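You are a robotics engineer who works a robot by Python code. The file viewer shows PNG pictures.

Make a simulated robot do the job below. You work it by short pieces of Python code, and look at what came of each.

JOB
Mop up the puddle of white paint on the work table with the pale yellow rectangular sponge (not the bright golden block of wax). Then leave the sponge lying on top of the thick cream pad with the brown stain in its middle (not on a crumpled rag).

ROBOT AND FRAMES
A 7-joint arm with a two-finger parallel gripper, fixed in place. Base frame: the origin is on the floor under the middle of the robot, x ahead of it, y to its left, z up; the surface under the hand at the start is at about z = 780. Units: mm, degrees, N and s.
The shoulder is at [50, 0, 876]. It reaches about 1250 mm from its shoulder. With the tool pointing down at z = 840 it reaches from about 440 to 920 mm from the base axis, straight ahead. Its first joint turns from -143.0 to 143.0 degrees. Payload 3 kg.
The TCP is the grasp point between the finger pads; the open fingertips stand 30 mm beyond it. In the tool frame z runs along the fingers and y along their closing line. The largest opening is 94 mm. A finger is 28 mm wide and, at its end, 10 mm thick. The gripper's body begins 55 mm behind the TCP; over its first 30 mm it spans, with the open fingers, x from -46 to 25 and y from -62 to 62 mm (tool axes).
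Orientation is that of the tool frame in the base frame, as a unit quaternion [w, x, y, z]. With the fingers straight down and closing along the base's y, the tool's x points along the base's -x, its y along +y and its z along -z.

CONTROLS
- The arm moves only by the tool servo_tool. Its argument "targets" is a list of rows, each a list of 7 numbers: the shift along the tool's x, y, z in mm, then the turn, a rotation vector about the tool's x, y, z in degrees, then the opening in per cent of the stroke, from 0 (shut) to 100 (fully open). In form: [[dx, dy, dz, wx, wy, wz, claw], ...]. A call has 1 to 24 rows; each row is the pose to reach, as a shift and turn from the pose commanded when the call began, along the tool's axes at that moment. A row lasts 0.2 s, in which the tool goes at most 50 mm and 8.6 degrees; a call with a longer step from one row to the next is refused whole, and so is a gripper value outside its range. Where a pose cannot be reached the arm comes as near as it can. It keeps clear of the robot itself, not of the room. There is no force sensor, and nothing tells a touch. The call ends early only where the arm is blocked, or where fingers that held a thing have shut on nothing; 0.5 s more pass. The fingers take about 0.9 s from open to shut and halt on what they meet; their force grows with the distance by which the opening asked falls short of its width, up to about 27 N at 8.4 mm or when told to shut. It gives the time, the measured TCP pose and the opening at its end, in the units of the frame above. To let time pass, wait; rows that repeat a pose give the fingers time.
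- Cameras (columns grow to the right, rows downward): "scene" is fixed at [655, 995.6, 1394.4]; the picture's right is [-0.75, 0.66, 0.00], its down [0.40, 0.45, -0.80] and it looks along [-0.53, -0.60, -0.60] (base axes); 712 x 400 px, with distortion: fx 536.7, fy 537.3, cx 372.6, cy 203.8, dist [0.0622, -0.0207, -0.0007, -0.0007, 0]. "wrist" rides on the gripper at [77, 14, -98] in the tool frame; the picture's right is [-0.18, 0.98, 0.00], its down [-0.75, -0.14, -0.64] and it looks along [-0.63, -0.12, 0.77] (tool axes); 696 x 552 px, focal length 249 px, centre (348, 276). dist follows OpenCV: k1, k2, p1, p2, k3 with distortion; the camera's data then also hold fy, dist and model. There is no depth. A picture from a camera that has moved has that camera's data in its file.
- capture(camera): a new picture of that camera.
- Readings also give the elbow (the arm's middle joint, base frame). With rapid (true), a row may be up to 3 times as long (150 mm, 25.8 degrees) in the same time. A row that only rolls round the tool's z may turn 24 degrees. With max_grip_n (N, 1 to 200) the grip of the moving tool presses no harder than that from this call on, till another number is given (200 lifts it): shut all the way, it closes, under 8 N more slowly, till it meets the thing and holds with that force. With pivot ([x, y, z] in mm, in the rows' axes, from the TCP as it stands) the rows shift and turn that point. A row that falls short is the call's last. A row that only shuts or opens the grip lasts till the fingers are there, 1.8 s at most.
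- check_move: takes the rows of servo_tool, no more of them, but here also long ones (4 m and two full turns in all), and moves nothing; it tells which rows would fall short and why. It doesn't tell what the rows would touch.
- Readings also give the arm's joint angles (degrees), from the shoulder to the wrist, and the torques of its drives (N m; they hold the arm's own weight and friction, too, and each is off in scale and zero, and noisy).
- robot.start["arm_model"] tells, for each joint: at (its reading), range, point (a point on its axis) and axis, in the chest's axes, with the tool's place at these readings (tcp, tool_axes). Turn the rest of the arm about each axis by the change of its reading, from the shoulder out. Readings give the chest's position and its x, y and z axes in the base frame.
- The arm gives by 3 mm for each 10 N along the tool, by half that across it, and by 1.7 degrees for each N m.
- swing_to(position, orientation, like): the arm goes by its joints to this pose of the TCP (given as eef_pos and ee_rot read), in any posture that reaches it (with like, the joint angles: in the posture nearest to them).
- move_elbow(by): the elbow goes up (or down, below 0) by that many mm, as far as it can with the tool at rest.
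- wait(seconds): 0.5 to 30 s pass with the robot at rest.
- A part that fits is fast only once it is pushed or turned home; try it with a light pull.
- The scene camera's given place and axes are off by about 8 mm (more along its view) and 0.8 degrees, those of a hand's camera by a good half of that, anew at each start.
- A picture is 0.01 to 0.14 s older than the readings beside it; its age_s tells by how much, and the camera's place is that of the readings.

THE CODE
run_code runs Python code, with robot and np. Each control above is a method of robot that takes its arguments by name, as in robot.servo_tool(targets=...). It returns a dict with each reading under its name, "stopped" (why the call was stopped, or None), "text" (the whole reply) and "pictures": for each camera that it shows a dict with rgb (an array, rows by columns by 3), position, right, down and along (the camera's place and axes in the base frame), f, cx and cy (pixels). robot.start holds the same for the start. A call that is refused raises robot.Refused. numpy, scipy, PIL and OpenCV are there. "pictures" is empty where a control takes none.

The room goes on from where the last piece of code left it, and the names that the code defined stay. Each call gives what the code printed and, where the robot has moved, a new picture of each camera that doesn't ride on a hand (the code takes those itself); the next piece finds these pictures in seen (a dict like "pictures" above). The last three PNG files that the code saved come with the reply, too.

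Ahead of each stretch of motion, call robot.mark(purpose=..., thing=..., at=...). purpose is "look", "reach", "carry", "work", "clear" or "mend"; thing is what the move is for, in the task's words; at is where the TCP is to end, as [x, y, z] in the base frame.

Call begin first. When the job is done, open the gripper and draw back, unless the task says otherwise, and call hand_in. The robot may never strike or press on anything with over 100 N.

Request:
begin()

```text
The code runs in /workdir/runs/start0.
time: 0.0
eef_pos: [3.9, 729.8, 1031.9]
ee_rot: [0.001, 0.0, 1.0, 0.0]
finger_gap: 94.3
joint angles: [-89.0, 15.7, -3.3, 11.8, 4.4, 28.5, 93.4]
joint torques: [-3.53, -23.26, 1.22, -6.58, -0.14, -0.09, 0.37]
elbow: [17.9, 476.8, 1353.1]
chest position: [-0.2, 0.6, 960.9]
chest axes: [[1.0, 0.0, 0.0], [0.0, 1.0, -0.0001], [0.0, 0.0001, 1.0]]
at 0 s; pictures: scene
```

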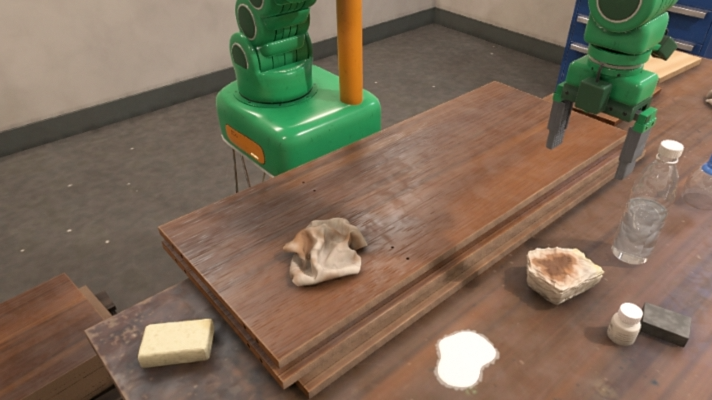

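```python
from PIL import Image
import cv2
print(robot.start.keys())
print({k:v for k,v in robot.start.items() if k not in('pictures',)})
s=robot.capture(camera='scene'); w=robot.capture(camera='wrist')
S0=s['pictures']['scene']; W0=w['pictures']['wrist']
for P in (S0,W0): print({k:v for k,v in P.items() if k!='rgb'})
Image.fromarray(S0['rgb']).resize((1780,1000),Image.LANCZOS).save('s0.png')
Image.fromarray(W0['rgb']).resize((1392,1104),Image.LANCZOS).save('w0.png')
```

```text
dict_keys(['stopped', 'text', 'time', 'eef_pos', 'ee_rot', 'finger_gap', 'joint angles', 'joint torques', 'elbow', 'chest position', 'chest axes', 'pictures', 'arm_model'])
{'stopped': None, 'text': 'time: 0.0\neef_pos: [3.9, 729.8, 1031.9]\nee_rot: [0.001, 0.0, 1.0, 0.0]\nfinger_gap: 94.3\njoint angles: [-89.0, 15.7, -3.3, 11.8, 4.4, 28.5, 93.4]\njoint torques: [-3.53, -23.26, 1.22, -6.58, -0.14, -0.09, 0.37]\nelbow: [17.9, 476.8, 1353.1]\nchest position: [-0.2, 0.6, 960.9]\nchest axes: [[1.0, 0.0, 0.0], [0.0, 1.0, -0.0001], [0.0, 0.0001, 1.0]]', 'time': 0.0, 'eef_pos': [3.9, 729.8, 1031.9], 'ee_rot': [0.001, 0.0, 1.0, 0.0], 'finger_gap': 94.3, 'joint angles': [-89.0, 15.7, -3.3, 11.8, 4.4, 28.5, 93.4], 'joint torques': [-3.53, -23.26, 1.22, -6.58, -0.14, -0.09, 0.37], 'elbow': [17.9, 476.8, 1353.1], 'chest position': [-0.2, 0.6, 960.9], 'chest axes': [[1.0, 0.0, 0.0], [0.0, 1.0, -0.0001], [0.0, 0.0001, 1.0]], 'arm_model': {'at': [-88.99, 15.74, -3.25, 11.76, 4.43, 28.53, 93.42], 'range': [[-141.0, 141.0], [-24.0, 37.0], [-36.0, 36.0], [-17.0, 37.0], [-164.0, 164.0], [-39.0, 39.0], [-172.0, 172.0]], 'point': [[50.0, -0.1, -84.8], [51.1, 64.8, 148.8], [48.6, 184.9, 259.8], [19.3, 472.5, 393.9], [14.4, 553.9, 387.6], [3.9, 730.2, 265.8], [3.9, 730.2, 205.8]], 'axis': [[0.0, 0.0001, -1.0], [-2.9995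, 0.0531, 0.0], [0.0241, 1.3582, -1.4679], [-3.9795, -0.2621, -0.3078], [-0.0596, 0.9952, -0.0772], [-2.9946, -0.1793, 0.0001], [0.0, -0.0002, -1.0]], 'slides': [False, False, False, False, False, False, False], 'tcp': [3.9, 730.2, 70.8], 'tool_axes': [[-1.0, -0.0001, 0.0], [-0.0001, 1.0, -0.0002], [0.0, -0.0002, -1.0]]}}
{'position': array([ 655. ,  995.6, 1394.4]), 'right': array([-0.7474,  0.6643,  0.    ]), 'down': array([ 0.3992,  0.4491, -0.7993]), 'along': array([-0.531 , -0.5974, -0.6009]), 'f': 536.7, 'cx': 372.6, 'cy': 203.8, 'fy': 537.3, 'dist': array([ 0.0622, -0.0207, -0.0007, -0.0007,  0.    ]), 'model': 'radial', 'age_s': 0.053}
{'position': array([ -72.8,  745. , 1128.5]), 'right': array([ 1.843e-01,  9.829e-01, -1.000e-04]), 'down': array([ 0.7534, -0.1412,  0.6421]), 'along': array([ 0.6311, -0.1185, -0.7666]), 'f': 248.6, 'cx': 348.0, 'cy': 276.0, 'age_s': 0.052}
at 0 s; pictures: s0.png, w0.png
```

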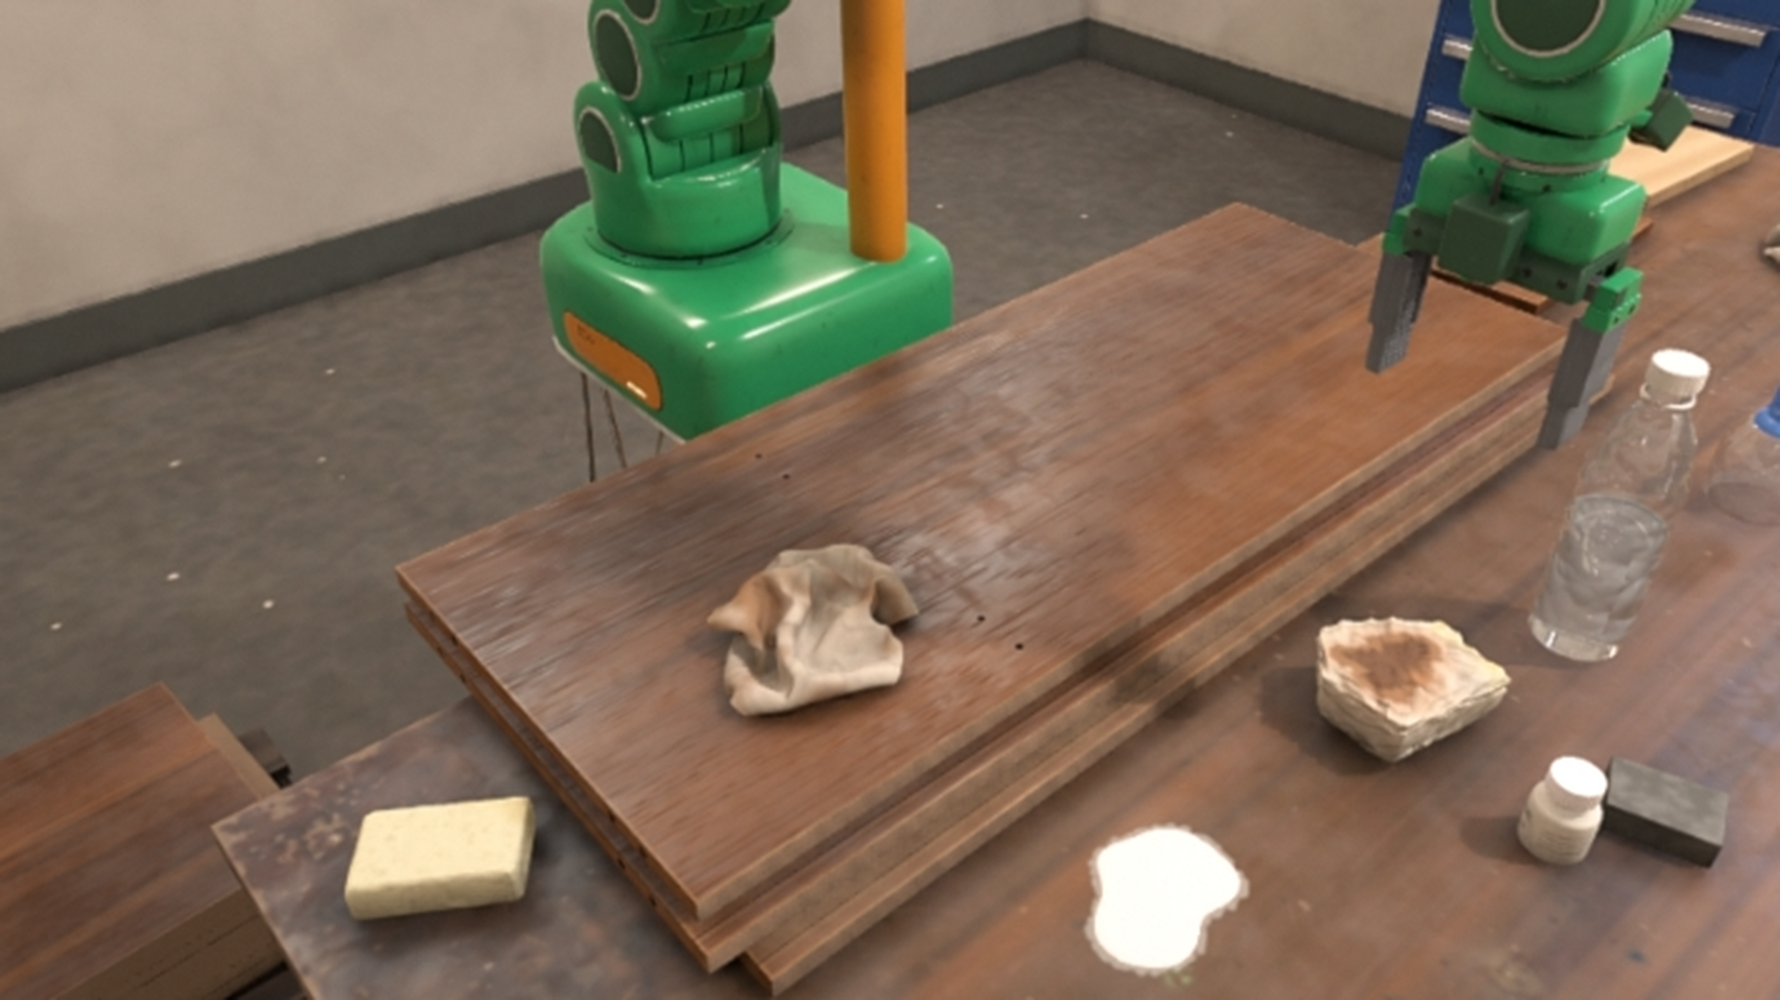

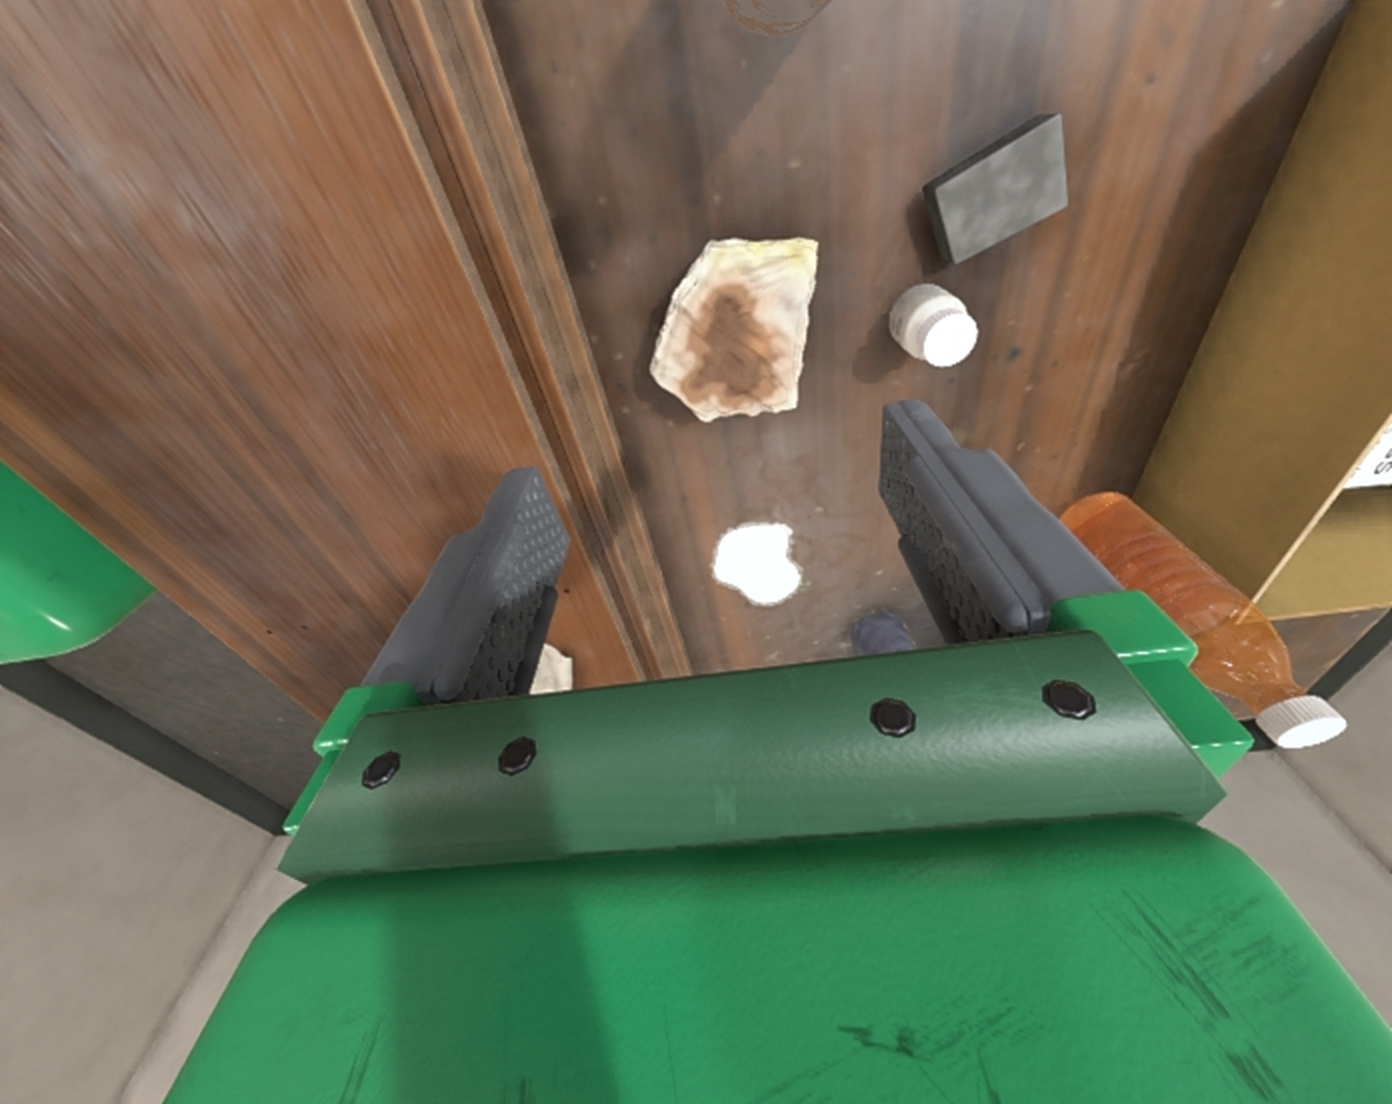

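```python
from scipy.spatial.transform import Rotation as Rot
def ray(P,u,v):
    if 'dist' in P:
        K=np.array([[P['f'],0,P['cx']],[0,P['fy'],P['cy']],[0,0,1]])
        x,y=cv2.undistortPoints(np.array([[[u,v]]],float),K,np.array(P['dist']))[0,0]
    else:
        x=(u-P['cx'])/P['f']; y=(v-P['cy'])/P['f']
    d=P['along']+x*P['right']+y*P['down']
    return np.array(P['position']),d/np.linalg.norm(d)
def onz(P,u,v,z):
    o,d=ray(P,u,v); return o+d*(z-o[2])/d[2]
def proj(P,X):
    X=np.atleast_2d(np.array(X,float))-P['position']
    c=np.stack([X@P['right'],X@P['down'],X@P['along']],1)
    if 'dist' in P:
        K=np.array([[P['f'],0,P['cx']],[0,P['fy'],P['cy']],[0,0,1]])
        return cv2.projectPoints(c,np.zeros(3),np.zeros(3),K,np.array(P['dist']))[0][:,0]
    return np.stack([P['cx']+P['f']*c[:,0]/c[:,2],P['cy']+P['f']*c[:,1]/c[:,2]],1)
def tri(*obs):
    A=np.zeros((3,3));b=np.zeros(3);R=[]
    for P,u,v in obs:
        o,d=ray(P,u,v);M=np.eye(3)-np.outer(d,d);A+=M;b+=M@o;R.append((M,o))
    X=np.linalg.solve(A,b)
    return X.round(1),[round(float(np.linalg.norm(M@(X-o))),1) for M,o in R]
def s_(u,v,k=2.5): return ((u+.5)/k-.5,(v+.5)/k-.5)
def crop(P,box,k,name):
    im=Image.fromarray(P['rgb']).crop(box); im=im.resize((im.width*k,im.height*k),Image.BICUBIC); im.save(name)
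print('puddle',tri((S0,*s_(1163,895)),(W0,*s_(759,562,2))))
print('cap',tri((S0,*s_(1578,776)),(W0,*s_(949,342,2))))
print('stain',tri((S0,*s_(1390,660)),(W0,*s_(732,350,2))))
print('pad corner',tri((S0,*s_(1508,676)),(W0,*s_(817,240,2))))
print('pad corner2',tri((S0,*s_(1400,730)),(W0,*s_(797,408,2))))
print('hole',tri((S0,*s_(1019,646)),(W0,*s_(566,591,2))))
print('hole',tri((S0,*s_(759,456)),(W0,*s_(269,632,2))))
print('hole',tri((S0,*s_(786,476)),(W0,*s_(305,627,2))))
print('block',tri((S0,*s_(1728,792)),(W0,*s_(1060,114,2))))
print('block',tri((S0,*s_(1722,845)),(W0,*s_(1068,204,2))))
for z in (780,800,810):
  print(z,[onz(S0,*s_(*p),z).round() for p in [(368,812),(530,797),(519,872),(346,890)]])
print([onz(S0,*s_(*p),780).round() for p in [(352,919),(522,898),(535,830)]])
print('table corner',onz(S0,*s_(213,826),780))
crop(S0,(120,300,240,390),10,'a.png');crop(S0,(410,230,630,400),6,'b.png');crop(W0,(300,100,440,320),5,'c.png')
```

```text
puddle (array([245.7, 738. , 773.8]), [8.7, 8.7])
cap (array([ 47. , 860.3, 831.3]), [11.1, 11.1])
stain (array([ 33.3, 737. , 817.5]), [11.4, 11.4])
pad corner (array([-14.3, 789.9, 814.8]), [11.7, 11.7])
pad corner2 (array([ 78.4, 773.8, 816.6]), [11.7, 11.7])
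hole (array([204. , 574. , 822.1]), [4.8, 4.8])
hole (array([201.1, 289.5, 821.8]), [0.1, 0.1])
hole (array([202. , 325. , 821.6]), [1.0, 1.0])
block (array([-42.8, 912.2, 799.1]), [11.7, 11.7])
block (array([ -2.9, 926.7, 798.1]), [12.0, 12.0])
780 [array([551., 385., 780.]), array([476., 437., 780.]), array([507., 482., 780.]), array([582., 430., 780.])]
800 [array([554., 405., 800.]), array([482., 456., 800.]), array([511., 499., 800.]), array([584., 449., 800.])]
810 [array([556., 415., 810.]), array([485., 465., 810.]), array([514., 507., 810.]), array([585., 458., 810.])]
[array([587., 451., 780.]), array([514., 499., 780.]), array([486., 462., 780.])]
table corner [619.28273584 336.17647214 780.        ]
at 0 s; pictures: a.png, b.png, c.png
```

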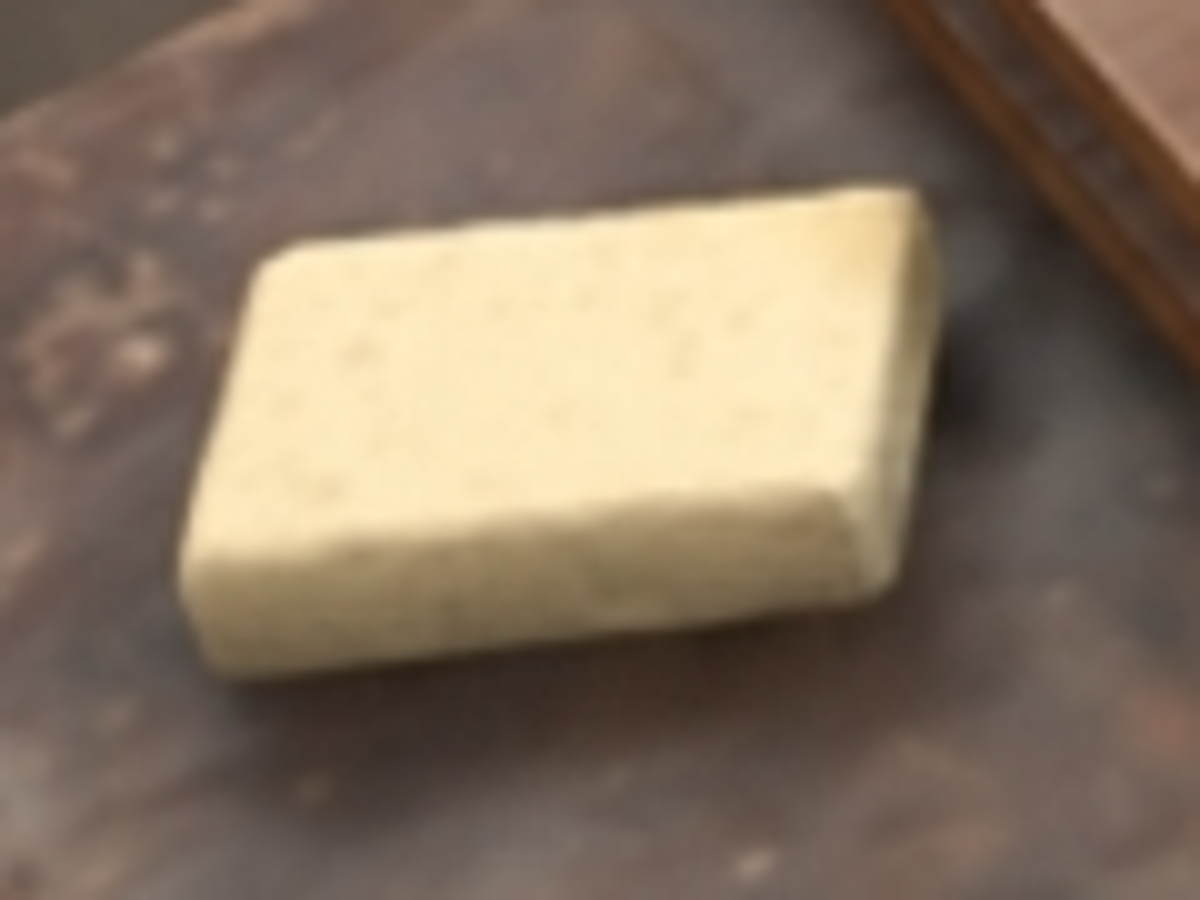

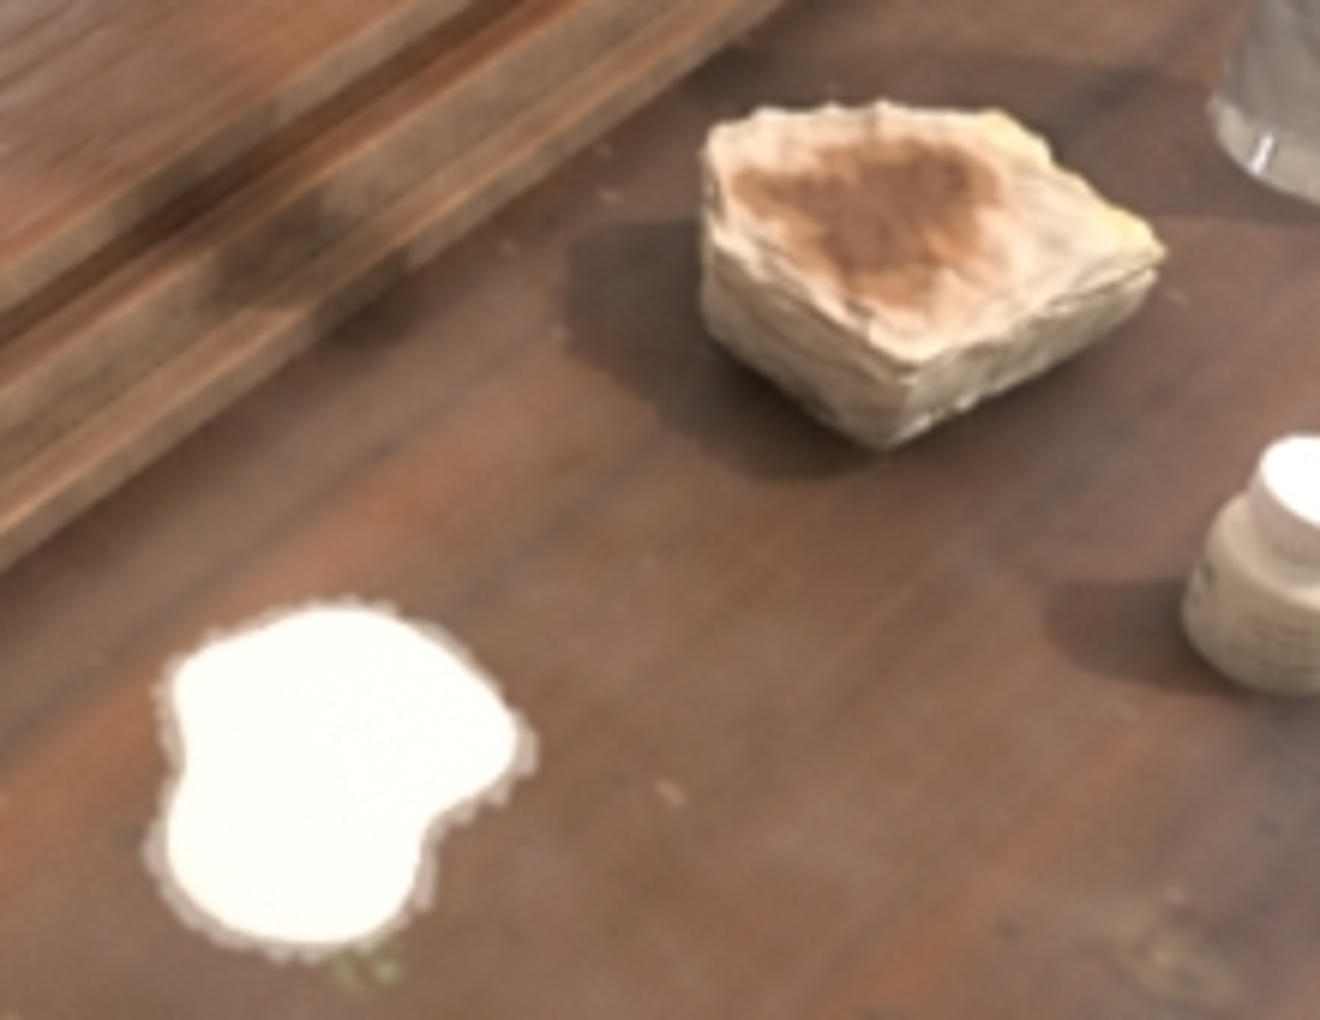

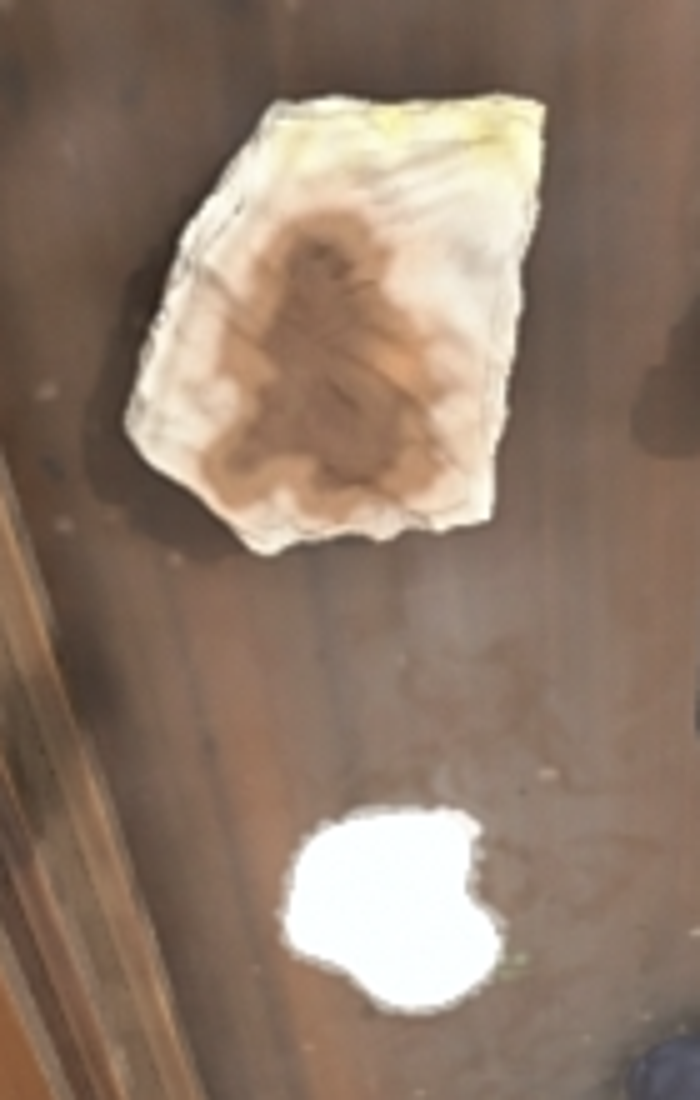

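```python
def Rq(q): return Rot.from_quat([q[1],q[2],q[3],q[0]])
RD=Rq([0,0,1,0])
def Ryaw(a): return Rot.from_euler('z',a,degrees=True)*RD   # a=0: closing along base y
cmd={'p':np.array(robot.start['eef_pos'],float),'R':Rq(robot.start['ee_rot']),'g':100.}
def rows_of(poses):
    out=[]
    for p,R,g in poses:
        out.append([*map(float,cmd['R'].inv().apply(np.array(p)-cmd['p'])),*map(float,(cmd['R'].inv()*R).as_rotvec(degrees=True)),float(g)])
    return out
def line(p1,R1=None,g1=None,n=None,v=150,start=None,ease=True):
    p0,R0,g0=start if start else (cmd['p'],cmd['R'],cmd['g'])
    p1=np.array(p1,float);R1=R0 if R1 is None else R1;g1=g0 if g1 is None else g1
    rv=(R0.inv()*R1).as_rotvec()
    if n is None: n=int(max(2,np.ceil(np.linalg.norm(p1-p0)/(v*.2)),np.ceil(np.degrees(np.linalg.norm(rv))/5)))
    out=[]
    for i in range(1,n+1):
        t=i/n
        if ease: t=.5*t+.5*(3*t*t-2*t**3)
        out.append((p0+(p1-p0)*t,R0*Rot.from_rotvec(rv*t),g0+(g1-g0)*t))
    return out
LOG=[]
def go(poses,**kw):
    r=robot.servo_tool(targets=rows_of(poses),**kw)
    cmd['p'],cmd['R'],cmd['g']=np.array(poses[-1][0],float),poses[-1][1],poses[-1][2]
    LOG.append((dict(cmd),r))
    print('cmd',cmd['p'].round(1),'stopped',r['stopped']);print(r['text'])
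    return r
WP=[(W0,w)];SP=[(S0,s)]
def snap(k=2):
    w=robot.capture(camera='wrist');s=robot.capture(camera='scene')
    W=w['pictures']['wrist'];S=s['pictures']['scene'];WP.append((W,w));SP.append((S,s))
    Image.fromarray(W['rgb']).resize((696*k,552*k),Image.LANCZOS).save(f'w{len(WP)-1}.png')
    return W,S
print(w.keys())
A=line([200,640,1010],Ryaw(-13))
B=line([535,455,910],Ryaw(-35),start=A[-1])
print(robot.check_move(targets=rows_of([A[-1],B[-1],([535,455,815],Ryaw(-35),100),([535,455,920],Ryaw(-35),100),([245,740,920],Ryaw(0),100),([245,740,815],Ryaw(0),100),([300,800,815],Ryaw(0),100),([35,740,860],Ryaw(0),100)]))['text'])
for sy in (-1,1):
    X=cmd['p']+cmd['R'].apply([0,sy*52,30]); print(proj(S0,X)*2.5,proj(W0,X)*2)
print(onz(W0,441,318,780),onz(W0,550,260,780))
```

```text
dict_keys(['stopped', 'text', 'taken', 'pictures'])
every row is in reach
[[1414.34850496  353.33743169]] [[527.87329018 506.73690214]]
[[1591.62985259  428.3312624 ]] [[873.30814806 451.05147011]]
[365.27836602 864.32095738 780.        ] [ 243.07447414 1042.2762467   780.        ]
at 0 s; pictures: scene
```

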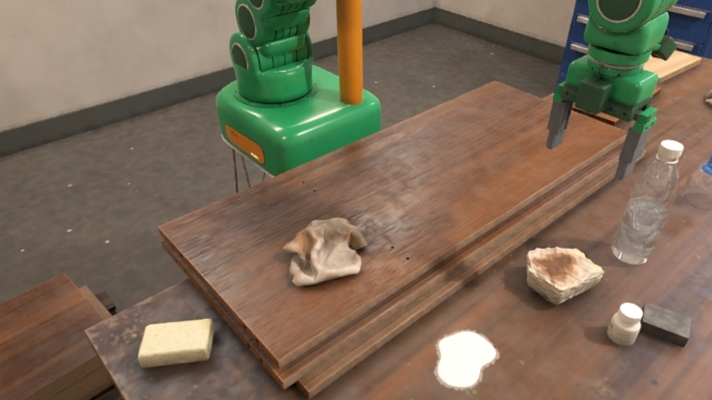

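```python
robot.mark(purpose='reach',thing='pale yellow sponge',at=[520,460,815])
A=line([200,640,1005],Ryaw(-13),v=180)
r=go(A);W1,S1=snap()
```

```text
cmd [ 200.  640. 1005.] stopped None
time: 1.8
eef_pos: [199.1, 638.7, 1006.4]
ee_rot: [-0.002, 0.112, 0.994, -0.001]
finger_gap: 94.3
joint angles: [-76.6, 12.1, -0.1, 18.4, 0.5, 23.5, 89.3]
joint torques: [-4.03, -20.48, 0.85, -5.87, -0.2, -0.17, 0.38]
elbow: [147.0, 410.4, 1382.5]
joints allow a turn about the tool's z of: [90.0, -250.0]
chest position: [-0.2, 0.6, 960.9]
chest axes: [[1.0, 0.0, 0.0], [0.0, 1.0, -0.0001], [0.0, 0.0001, 1.0]]
at 2 s; pictures: scene, w1.png
```

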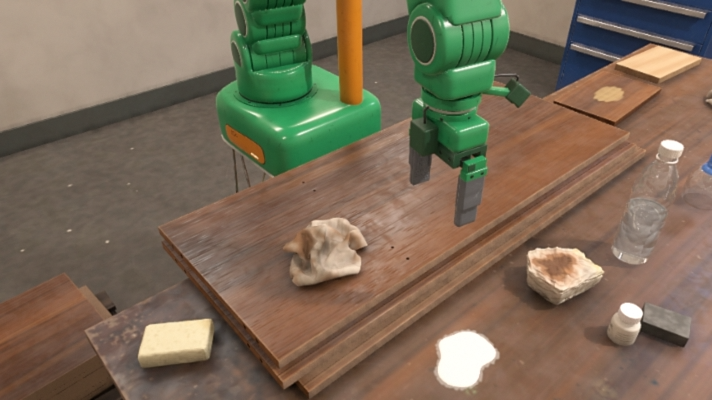

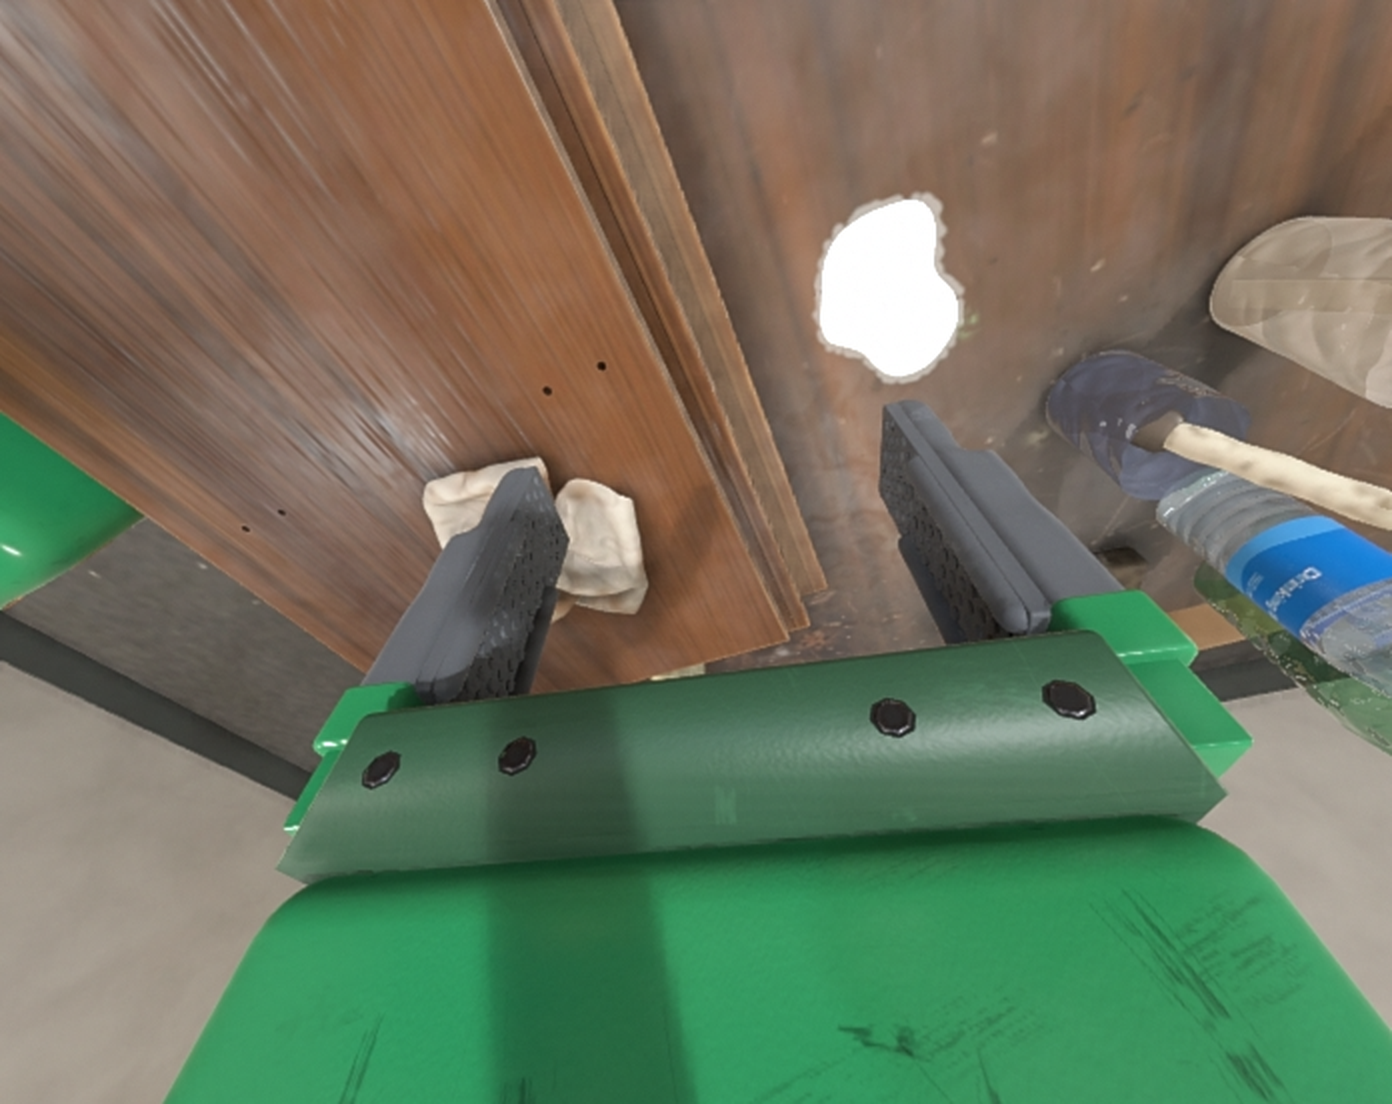

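```python
from scipy.optimize import least_squares
def dark(P,u,v,r=3):
    g=cv2.cvtColor(P['rgb'],cv2.COLOR_RGB2GRAY).astype(float)
    for _ in range(2):
        u0,v0=int(round(u)),int(round(v));p=g[v0-r:v0+r+1,u0-r:u0+r+1]
        wgt=np.median(p)-p;wgt=np.clip(wgt-.35*wgt.max(),0,None)
        yy,xx=np.mgrid[-r:r+1,-r:r+1];u=u0+(wgt*xx).sum()/wgt.sum();v=v0+(wgt*yy).sum()/wgt.sum()
    return u,v
def pudmask(P,u,v):
    m=(P['rgb'].min(2)>225).astype(np.uint8);n,l=cv2.connectedComponents(m);return l==l[int(v),int(u)]
def pudc(P,u,v):
    ys,xs=np.nonzero(pudmask(P,u,v));X=np.array([onz(P,a,b,780) for a,b in zip(xs,ys)])
    d=(X-P['position'])@P['along'];c=(X*(d**3)[:,None]).sum(0)/(d**3).sum()
    return tuple(proj(P,c)[0])
CAM={'S':S0,0:W0,1:W1}
w_=lambda u,v:s_(u,v,2)
PT={
'h1':{'S':dark(S0,*s_(1019,646)),0:dark(W0,*w_(566,591)),1:dark(W1,*w_(602,366),4)},
'h2':{'S':dark(S0,*s_(981,619)),1:dark(W1,*w_(547,391),4)},
'h3':{'S':dark(S0,*s_(786,476)),0:dark(W0,*w_(305,627)),1:dark(W1,*w_(282,512))},
'h4':{'S':dark(S0,*s_(759,456)),0:dark(W0,*w_(269,632)),1:dark(W1,*w_(246,529))},
'pud':{'S':pudc(S0,465,358),0:pudc(W0,380,281),1:pudc(W1,445,145)},
'cap':{'S':s_(1578,776),0:w_(949,342)},
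'pc1':{'S':s_(1508,678),0:w_(817,240)},
'pc2':{'S':s_(1404,727),0:w_(797,408)},
'b1':{'S':s_(1728,792),0:w_(1060,114)},
'b2':{'S':s_(1722,845),0:w_(1068,204)},
'speck':{'S':s_(1303,905),0:w_(819,509),1:w_(989,139)},
'green':{'S':s_(1183,978),0:w_(806,584),1:w_(972,322)},
'c1':{'S':s_(697,897),1:w_(789,639)},
'c2':{'S':s_(710,950),1:w_(809,624)},
'c3':{'S':s_(774,973),1:w_(828,588)},
}
print(PT)
crop(S0,(530,90,670,200),8,'a.png');crop(S1,(390,130,510,240),8,'b.png')
def pose(r): return np.array(r['eef_pos']),Rq(r['ee_rot'])
for S,r_,o in((S0,robot.start,(530,90)),(S1,r,(390,130))):
    p,R=pose(r_)
    for sy in(-1,1):
        print([((proj(S,p+R.apply([x,sy*y,30]))[0]-o+.5)*8).round().tolist() for x in (-11,11) for y in (47,57)])
print(tri((W0,*PT['pud'][0]),(W1,*PT['pud'][1])),tri((W0,*PT['h1'][0]),(W1,*PT['h1'][1])),tri((W0,*PT['speck'][0]),(W1,*PT['speck'][1])))
```

```text
{'h1': {'S': (np.float64(407.25731326327747), np.float64(258.15904572564614)), 0: (np.float64(282.76666666666665), np.float64(294.96666666666664)), 1: (np.float64(300.42733397497597), np.float64(182.57074109720887))}, 'h2': {'S': (np.float64(392.0355805243446), np.float64(247.03932584269663)), 1: (np.float64(273.24120281509914), np.float64(194.97430155683514))}, 'h3': {'S': (np.float64(314.0371747211896), np.float64(190.18494423791822)), 0: (np.float64(151.71212121212122), np.float64(313.27272727272725)), 1: (np.float64(140.3415559772296), np.float64(255.6717267552182))}, 'h4': {'S': (np.float64(302.933110367893), np.float64(182.0)), 0: (np.float64(134.2159090909091), np.float64(315.5429292929293)), 1: (np.float64(122.30575916230366), np.float64(263.9738219895288))}, 'pud': {'S': (np.float64(463.6656094921287), np.float64(356.4991184882118)), 0: (np.float64(378.61746280178915), np.float64(282.1769143025629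)), 1: (np.float64(443.9507273932572), np.float64(148.83235210015826))}, 'cap': {'S': (630.9, 310.1), 0: (474.25, 170.75)}, 'pc1': {'S': (602.9, 270.9), 0: (408.25, 119.75)}, 'pc2': {'S': (561.3, 290.5), 0: (398.25, 203.75)}, 'b1': {'S': (690.9, 316.5), 0: (529.75, 56.75)}, 'b2': {'S': (688.5, 337.7), 0: (533.75, 101.75)}, 'speck': {'S': (520.9, 361.7), 0: (409.25, 254.25), 1: (494.25, 69.25)}, 'green': {'S': (472.9, 390.9), 0: (402.75, 291.75), 1: (485.75, 160.75)}, 'c1': {'S': (278.5, 358.5), 1: (394.25, 319.25)}, 'c2': {'S': (283.7, 379.7), 1: (404.25, 311.75)}, 'c3': {'S': (309.3, 388.9), 1: (413.75, 293.75)}}
[[280.0, 447.0], [230.0, 425.0], [350.0, 404.0], [300.0, 383.0]]
[[793.0, 667.0], [853.0, 693.0], [861.0, 618.0], [921.0, 642.0]]
[[282.0, 420.0], [250.0, 391.0], [389.0, 384.0], [357.0, 356.0]]
[[614.0, 722.0], [654.0, 757.0], [728.0, 679.0], [768.0, 714.0]]
(array([241.1, 744.8, 778.3]), [0.2, 0.2]) (array([196.1, 582.5, 827.1]), [0.1, 0.1]) (array([186.8, 803.2, 779. ]), [0.4, 0.4])
at 2 s; pictures: a.png, b.png
```

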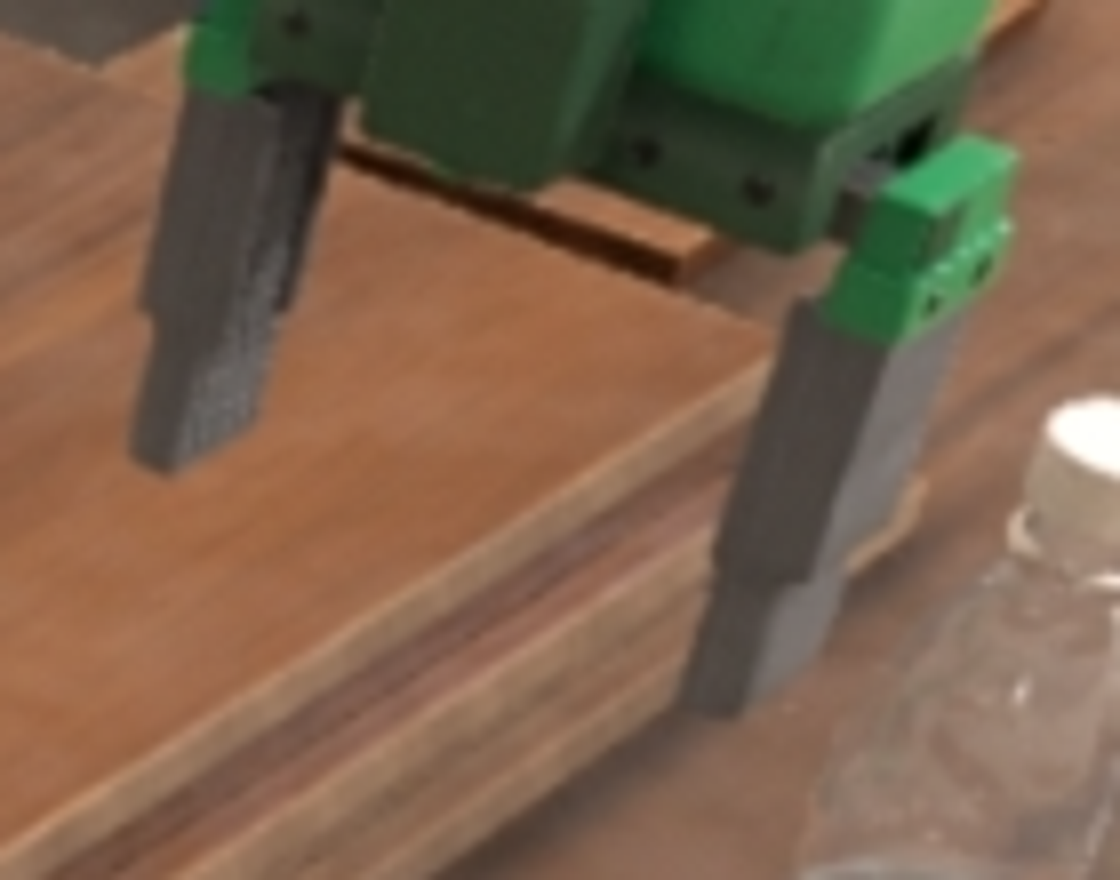

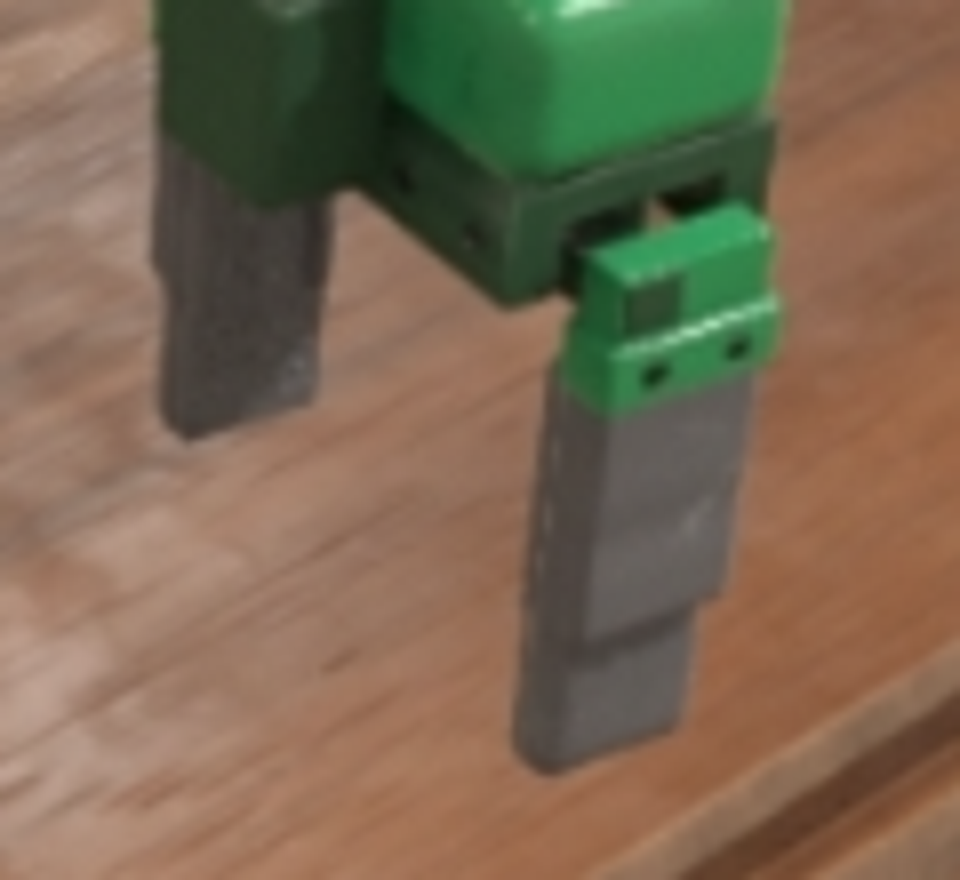

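```python
RS={0:robot.start,1:r}
def c_(u,v,o,k): return ((u+.5)/k-.5+o[0],(v+.5)/k-.5+o[1])
KN=[]
for i,o,L in ((0,(530,90),[((-14,-47),(172,477)),((14,-47),(257,425)),((-14,57),(738,720)),((14,57),(824,655))]),(1,(390,130),[((-14,-47),(187,443)),((14,-47),(317,402)),((-14,57),(550,778)),((14,57),(686,728))])):
    p,R=pose(RS[i])
    for (x,y),uv in L: KN.append((p+R.apply([x,y,30]),c_(*uv,o,8)))
def adj(P,d):
    M=np.stack([P['right'],P['down'],P['along']],1);Q=dict(P)
    Q['position']=P['position']+M@d[:3];M2=M@Rot.from_rotvec(d[3:6],degrees=True).as_matrix()
    Q['right'],Q['down'],Q['along']=M2.T;return Q
TABLE=['pud','speck','green'];BOARD=['h1','h2','h3','h4']
def BA():
    global DS,DW,XS
    names=list(PT);X0=[tri(*[(CAM[c],*uv) for c,uv in PT[n].items()])[0] for n in names]
    def res(x,pr=False):
        C={c:adj(P,x[:6] if c=='S' else x[6:12]) for c,P in CAM.items()};X=dict(zip(names,x[12:].reshape(-1,3)))
        o=[x[:3]/8,x[3:6]/.8,x[6:9]/3,x[9:12]/.4]
        for n in names:
            e=[(proj(C[c],X[n])[0]-uv) for c,uv in PT[n].items()];o+=[a/.7 for a in e]
            if pr: print(n,X[n].round(1),np.round(e,1).tolist())
        for Xk,uv in KN:
            e=proj(C['S'],Xk)[0]-uv;o.append(e/1.)
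            if pr: print('k',e.round(1))
        for G in(TABLE,BOARD):
            z=np.array([X[n][2] for n in G]);o.append((z-z.mean())/.5)
        return np.concatenate(o)
    f=least_squares(res,np.r_[np.zeros(12),np.ravel(X0)],loss='soft_l1');res(f.x,True)
    DS,DW=f.x[:6],f.x[6:12];XS=dict(zip(names,f.x[12:].reshape(-1,3)));print(DS.round(2),DW.round(2))
BA()
SC=adj(S0,DS)
o=(120,300)
for z in(802,806): print([onz(SC,*c_(*p,o,10),z).round() for p in [(265,245),(915,182),(850,485),(175,560)]])
print([onz(SC,*c_(*p,o,10),780).round() for p in [(215,687),(895,600)]])
```

```text
h1 [193.  577.1 827.5] [[-0.2, -0.4], [0.3, 0.2], [0.0, -0.2]]
h2 [192.9 542.2 827.5] [[-0.2, -0.3], [0.2, -0.1]]
h3 [191.6 331.4 827.6] [[-0.2, -0.0], [-0.0, -0.1], [0.1, -0.2]]
h4 [191.3 296.2 827.6] [[-0.2, 0.1], [0.0, 0.0], [-0.0, -0.3]]
pud [238.4 737.  778.7] [[-0.2, -0.1], [0.0, 0.1], [0.1, -0.1]]
cap [ 41.5 861.8 832.8] [[-0.3, -0.0], [0.2, -0.1]]
pc1 [-19.7 792.1 818. ] [[0.6, 0.1], [-0.3, 0.1]]
pc2 [ 69.7 775.4 823. ] [[0.6, 0.2], [-0.5, 0.2]]
b1 [-47.5 915.  798.9] [[-0.2, 0.0], [0.1, -0.0]]
b2 [ -7.6 929.6 797.9] [[0.3, -0.0], [-0.2, 0.0]]
speck [185.2 795.  778.7] [[0.2, -0.2], [0.1, 0.2], [-0.1, 0.1]]
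green [271.6 780.7 778.8] [[-0.2, 0.2], [0.5, 0.0], [-0.3, -0.2]]
c1 [450.8 604.3 829.5] [[0.3, 0.2], [-0.3, 0.4]]
c2 [458.  623.1 812.6] [[-0.1, -0.1], [0.1, -0.1]]
c3 [436.9 647.4 798.8] [[0.0, 0.0], [-0.0, 0.0]]
k [0.3 0.1]
k [ 0.8 -0.1]
k [-0.8  0. ]
k [-0.8  0.3]
k [0.1 0.4]
k [ 0.7 -0.1]
k [-0.5  0.1]
k [ 0.5 -0.4]
[10.18  1.07 -9.32  0.35  0.2   0.07] [-7.49 -2.92  3.4  -0.26  0.01  0.18]
[array([546., 409., 802.]), array([473., 460., 802.]), array([506., 502., 802.]), array([577., 453., 802.])]
[array([547., 413., 806.]), array([474., 463., 806.]), array([507., 506., 806.]), array([578., 457., 806.])]
[array([579., 457., 780.]), array([505., 506., 780.])]
at 2 s; pictures: none, as the robot has not moved
```

```python
robot.mark(purpose='reach',thing='pale yellow sponge',at=[526,460,817])
r=go(line([526,460,885],Ryaw(-34.5),v=180));W2,S2=snap();RS[2]=r;CAM[2]=W2
```

```text
cmd [526. 460. 885.] stopped None
time: 4.5
eef_pos: [525.6, 459.5, 884.5]
ee_rot: [-0.001, 0.294, 0.956, -0.002]
finger_gap: 94.3
joint angles: [-52.3, 14.5, 8.1, 20.2, -14.1, 18.6, 83.4]
joint torques: [-3.48, -19.33, -0.7, -4.78, -0.28, 0.03, 0.39]
elbow: [398.1, 305.9, 1305.8]
joints allow a turn about the tool's z of: [100.0, -260.0]
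chest position: [-0.2, 0.6, 960.9]
chest axes: [[1.0, 0.0, -0.0001], [0.0, 1.0, -0.0001], [0.0001, 0.0001, 1.0]]
at 4 s; pictures: scene, w2.png
```

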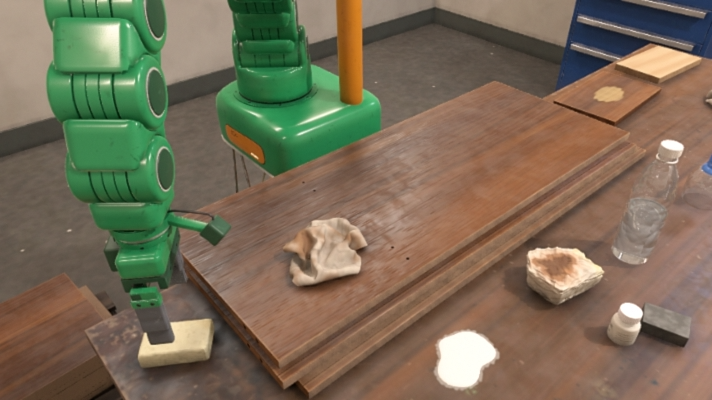

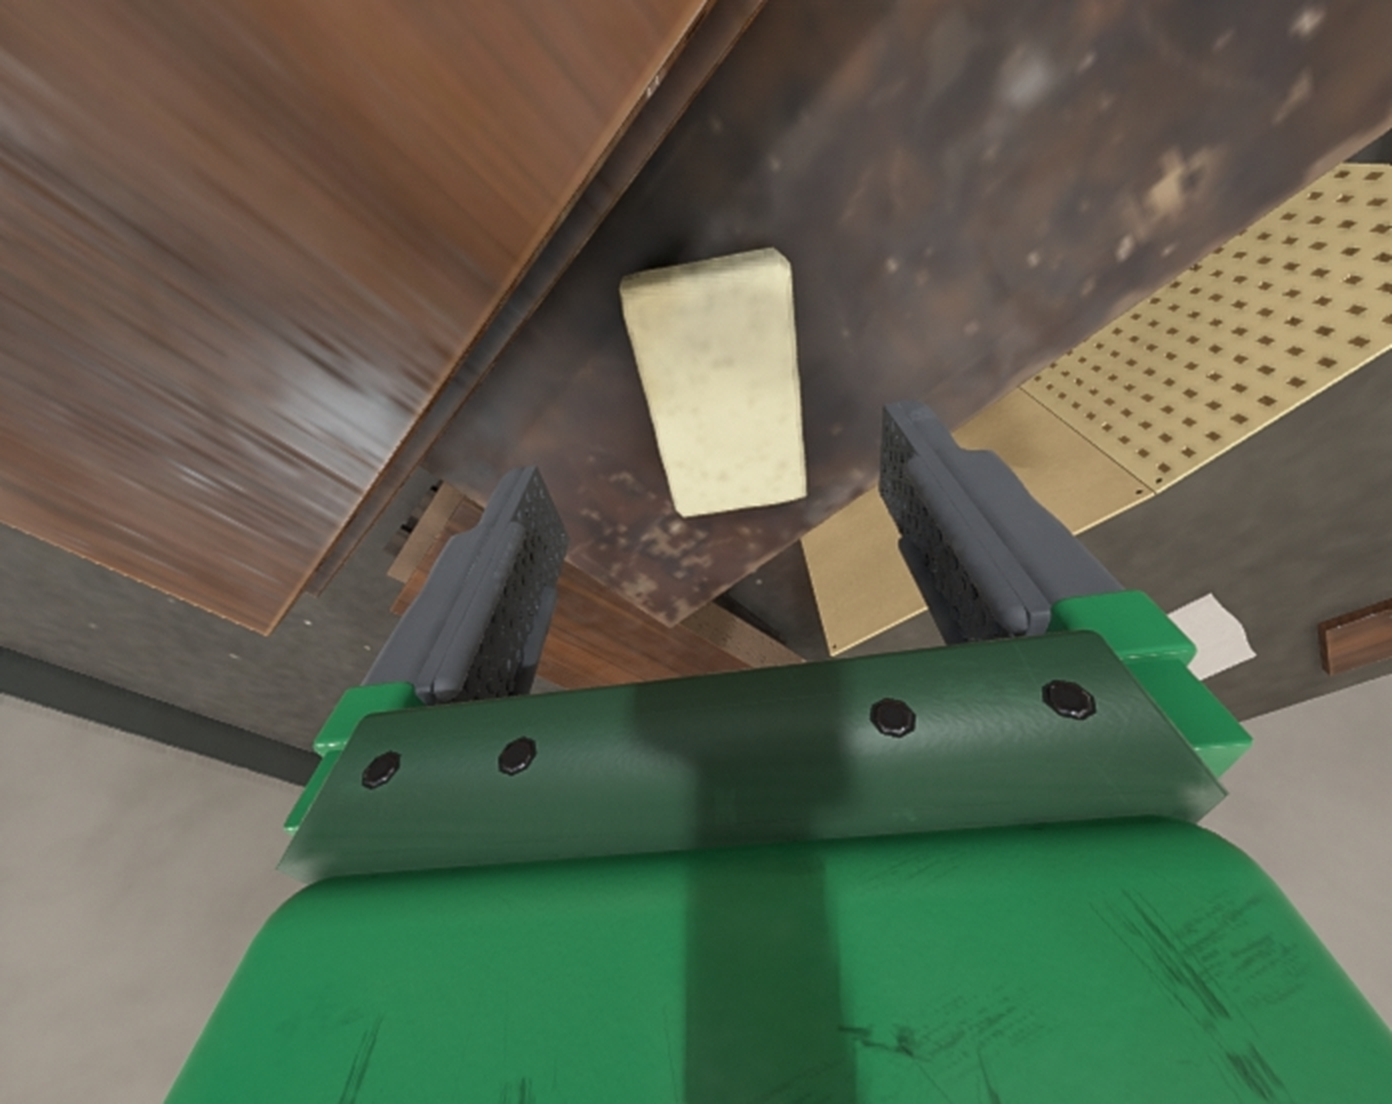

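```python
o=(120,300)
PT['tc']={'S':s_(212,826),2:w_(671,627)}
PT['bc']={'S':s_(396,568),2:w_(268,635)}
PT['s1']={'S':c_(268,247,o,10),2:w_(679,518)}
PT['s2']={'S':c_(912,184,o,10),2:w_(621,292)}
PT['s3']={'S':c_(850,483,o,10),2:w_(790,265)}
PT['s4']={'S':c_(178,560,o,10),2:w_(807,497)}
TABLE.append('tc')
BA();SC=adj(S0,DS);W2c=adj(W2,DW)
C4=np.array([XS[k] for k in('s1','s2','s3','s4')]);print(C4.mean(0))
for P in (W2,W2c):
    Q=np.array([onz(P,*PT[k][2],806) for k in('s1','s2','s3','s4')]);d=Q[0]-Q[1]+Q[3]-Q[2]
    print(Q.round(1),Q.mean(0),np.degrees(np.arctan2(d[1],d[0])),np.linalg.norm(d)/2,np.linalg.norm(Q[2]-Q[1]),np.linalg.norm(Q[3]-Q[0]))
    p,R=pose(r)
    print([((proj(P,p+R.apply([x,y,30]))[0]+.5)*2).round().tolist() for y in(-47,47) for x in(14,-14)])
print([onz(W2c,*w_(*q),779) for q in((628,275),(775,248))])
crop(W2,(290,110,420,270),7,'a.png')
```

```text
h1 [193.3 577.4 827.2] [[-0.3, -0.3], [0.2, 0.3], [0.0, -0.3]]
h2 [193.2 542.5 827.2] [[-0.3, -0.2], [0.2, -0.2]]
h3 [191.9 331.7 827.3] [[-0.2, -0.0], [-0.1, 0.1], [0.1, -0.2]]
h4 [191.7 296.6 827.3] [[-0.2, 0.0], [-0.0, 0.2], [0.0, -0.3]]
pud [238.3 737.4 779.1] [[-0.3, -0.2], [0.0, 0.3], [0.2, -0.2]]
cap [ 41.4 861.9 833.3] [[-0.3, -0.0], [0.2, -0.1]]
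pc1 [-19.6 792.3 818.6] [[0.8, 0.1], [-0.4, 0.1]]
pc2 [ 69.6 775.7 823.4] [[0.7, 0.2], [-0.6, 0.2]]
b1 [-47.5 915.  799.7] [[-0.2, 0.0], [0.1, -0.0]]
b2 [ -7.7 929.6 798.7] [[0.3, -0.0], [-0.2, 0.1]]
speck [185.3 795.3 779.1] [[0.1, -0.2], [0.1, 0.4], [-0.0, -0.0]]
green [271.5 781.  779.2] [[-0.3, 0.1], [0.5, 0.3], [-0.2, -0.4]]
c1 [450.7 604.9 829.2] [[0.2, 0.2], [-0.2, 0.3]]
c2 [457.9 623.7 812.3] [[-0.2, -0.1], [0.2, -0.2]]
c3 [436.8 648.  798.6] [[-0.0, -0.0], [0.1, -0.1]]
tc [612.6 339.6 779.4] [[-0.4, 0.3], [-0.4, -0.5]]
bc [450.7 248.5 829.4] [[0.0, -0.1], [0.0, -0.0]]
s1 [547.6 416.4 807.9] [[-0.1, -0.1], [0.0, -0.1]]
s2 [475.3 465.9 807.1] [[0.3, 0.0], [0.0, 0.1]]
s3 [506.6 507.7 806.9] [[0.2, 0.0], [0.0, 0.1]]
s4 [577.7 460.6 807.3] [[0.3, 0.2], [-0.0, 0.2]]
k [0.4 0.1]
k [0.9 0. ]
k [-0.7  0.2]
k [-0.7  0.5]
k [0.1 0.2]
k [ 0.7 -0.2]
k [-0.6  0. ]
k [ 0.4 -0.5]
[10.76  1.34 -9.29  0.34  0.16 -0.04] [-7.21 -2.41  3.68 -0.17  0.03  0.17]
[526.7944632  462.65407897 807.29879987]
[[554.7 418.8 806. ]
 [479.7 470.1 806. ]
 [511.9 513.3 806. ]
 [585.1 465.1 806. ]] [532.85874533 466.84081061 806.        ] -33.87027783844857 89.30404381875707 53.8516755020399 55.350351208106375
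[[530.0, 465.0], [564.0, 539.0], [860.0, 408.0], [858.0, 494.0]]
[[548.5 415.3 806. ]
 [475.3 465.7 806. ]
 [506.8 507.7 806. ]
 [578.4 460.4 806. ]] [527.2412219 462.2664318 806.       ] -33.9900738873656 87.35682281464035 52.553379655516665 54.105587940493024
[[551.0, 470.0], [584.0, 545.0], [892.0, 411.0], [886.0, 499.0]]
[array([475.07388228, 464.78907317, 779.        ]), array([505.54957423, 506.99053409, 779.        ])]
at 4 s; pictures: a.png
```

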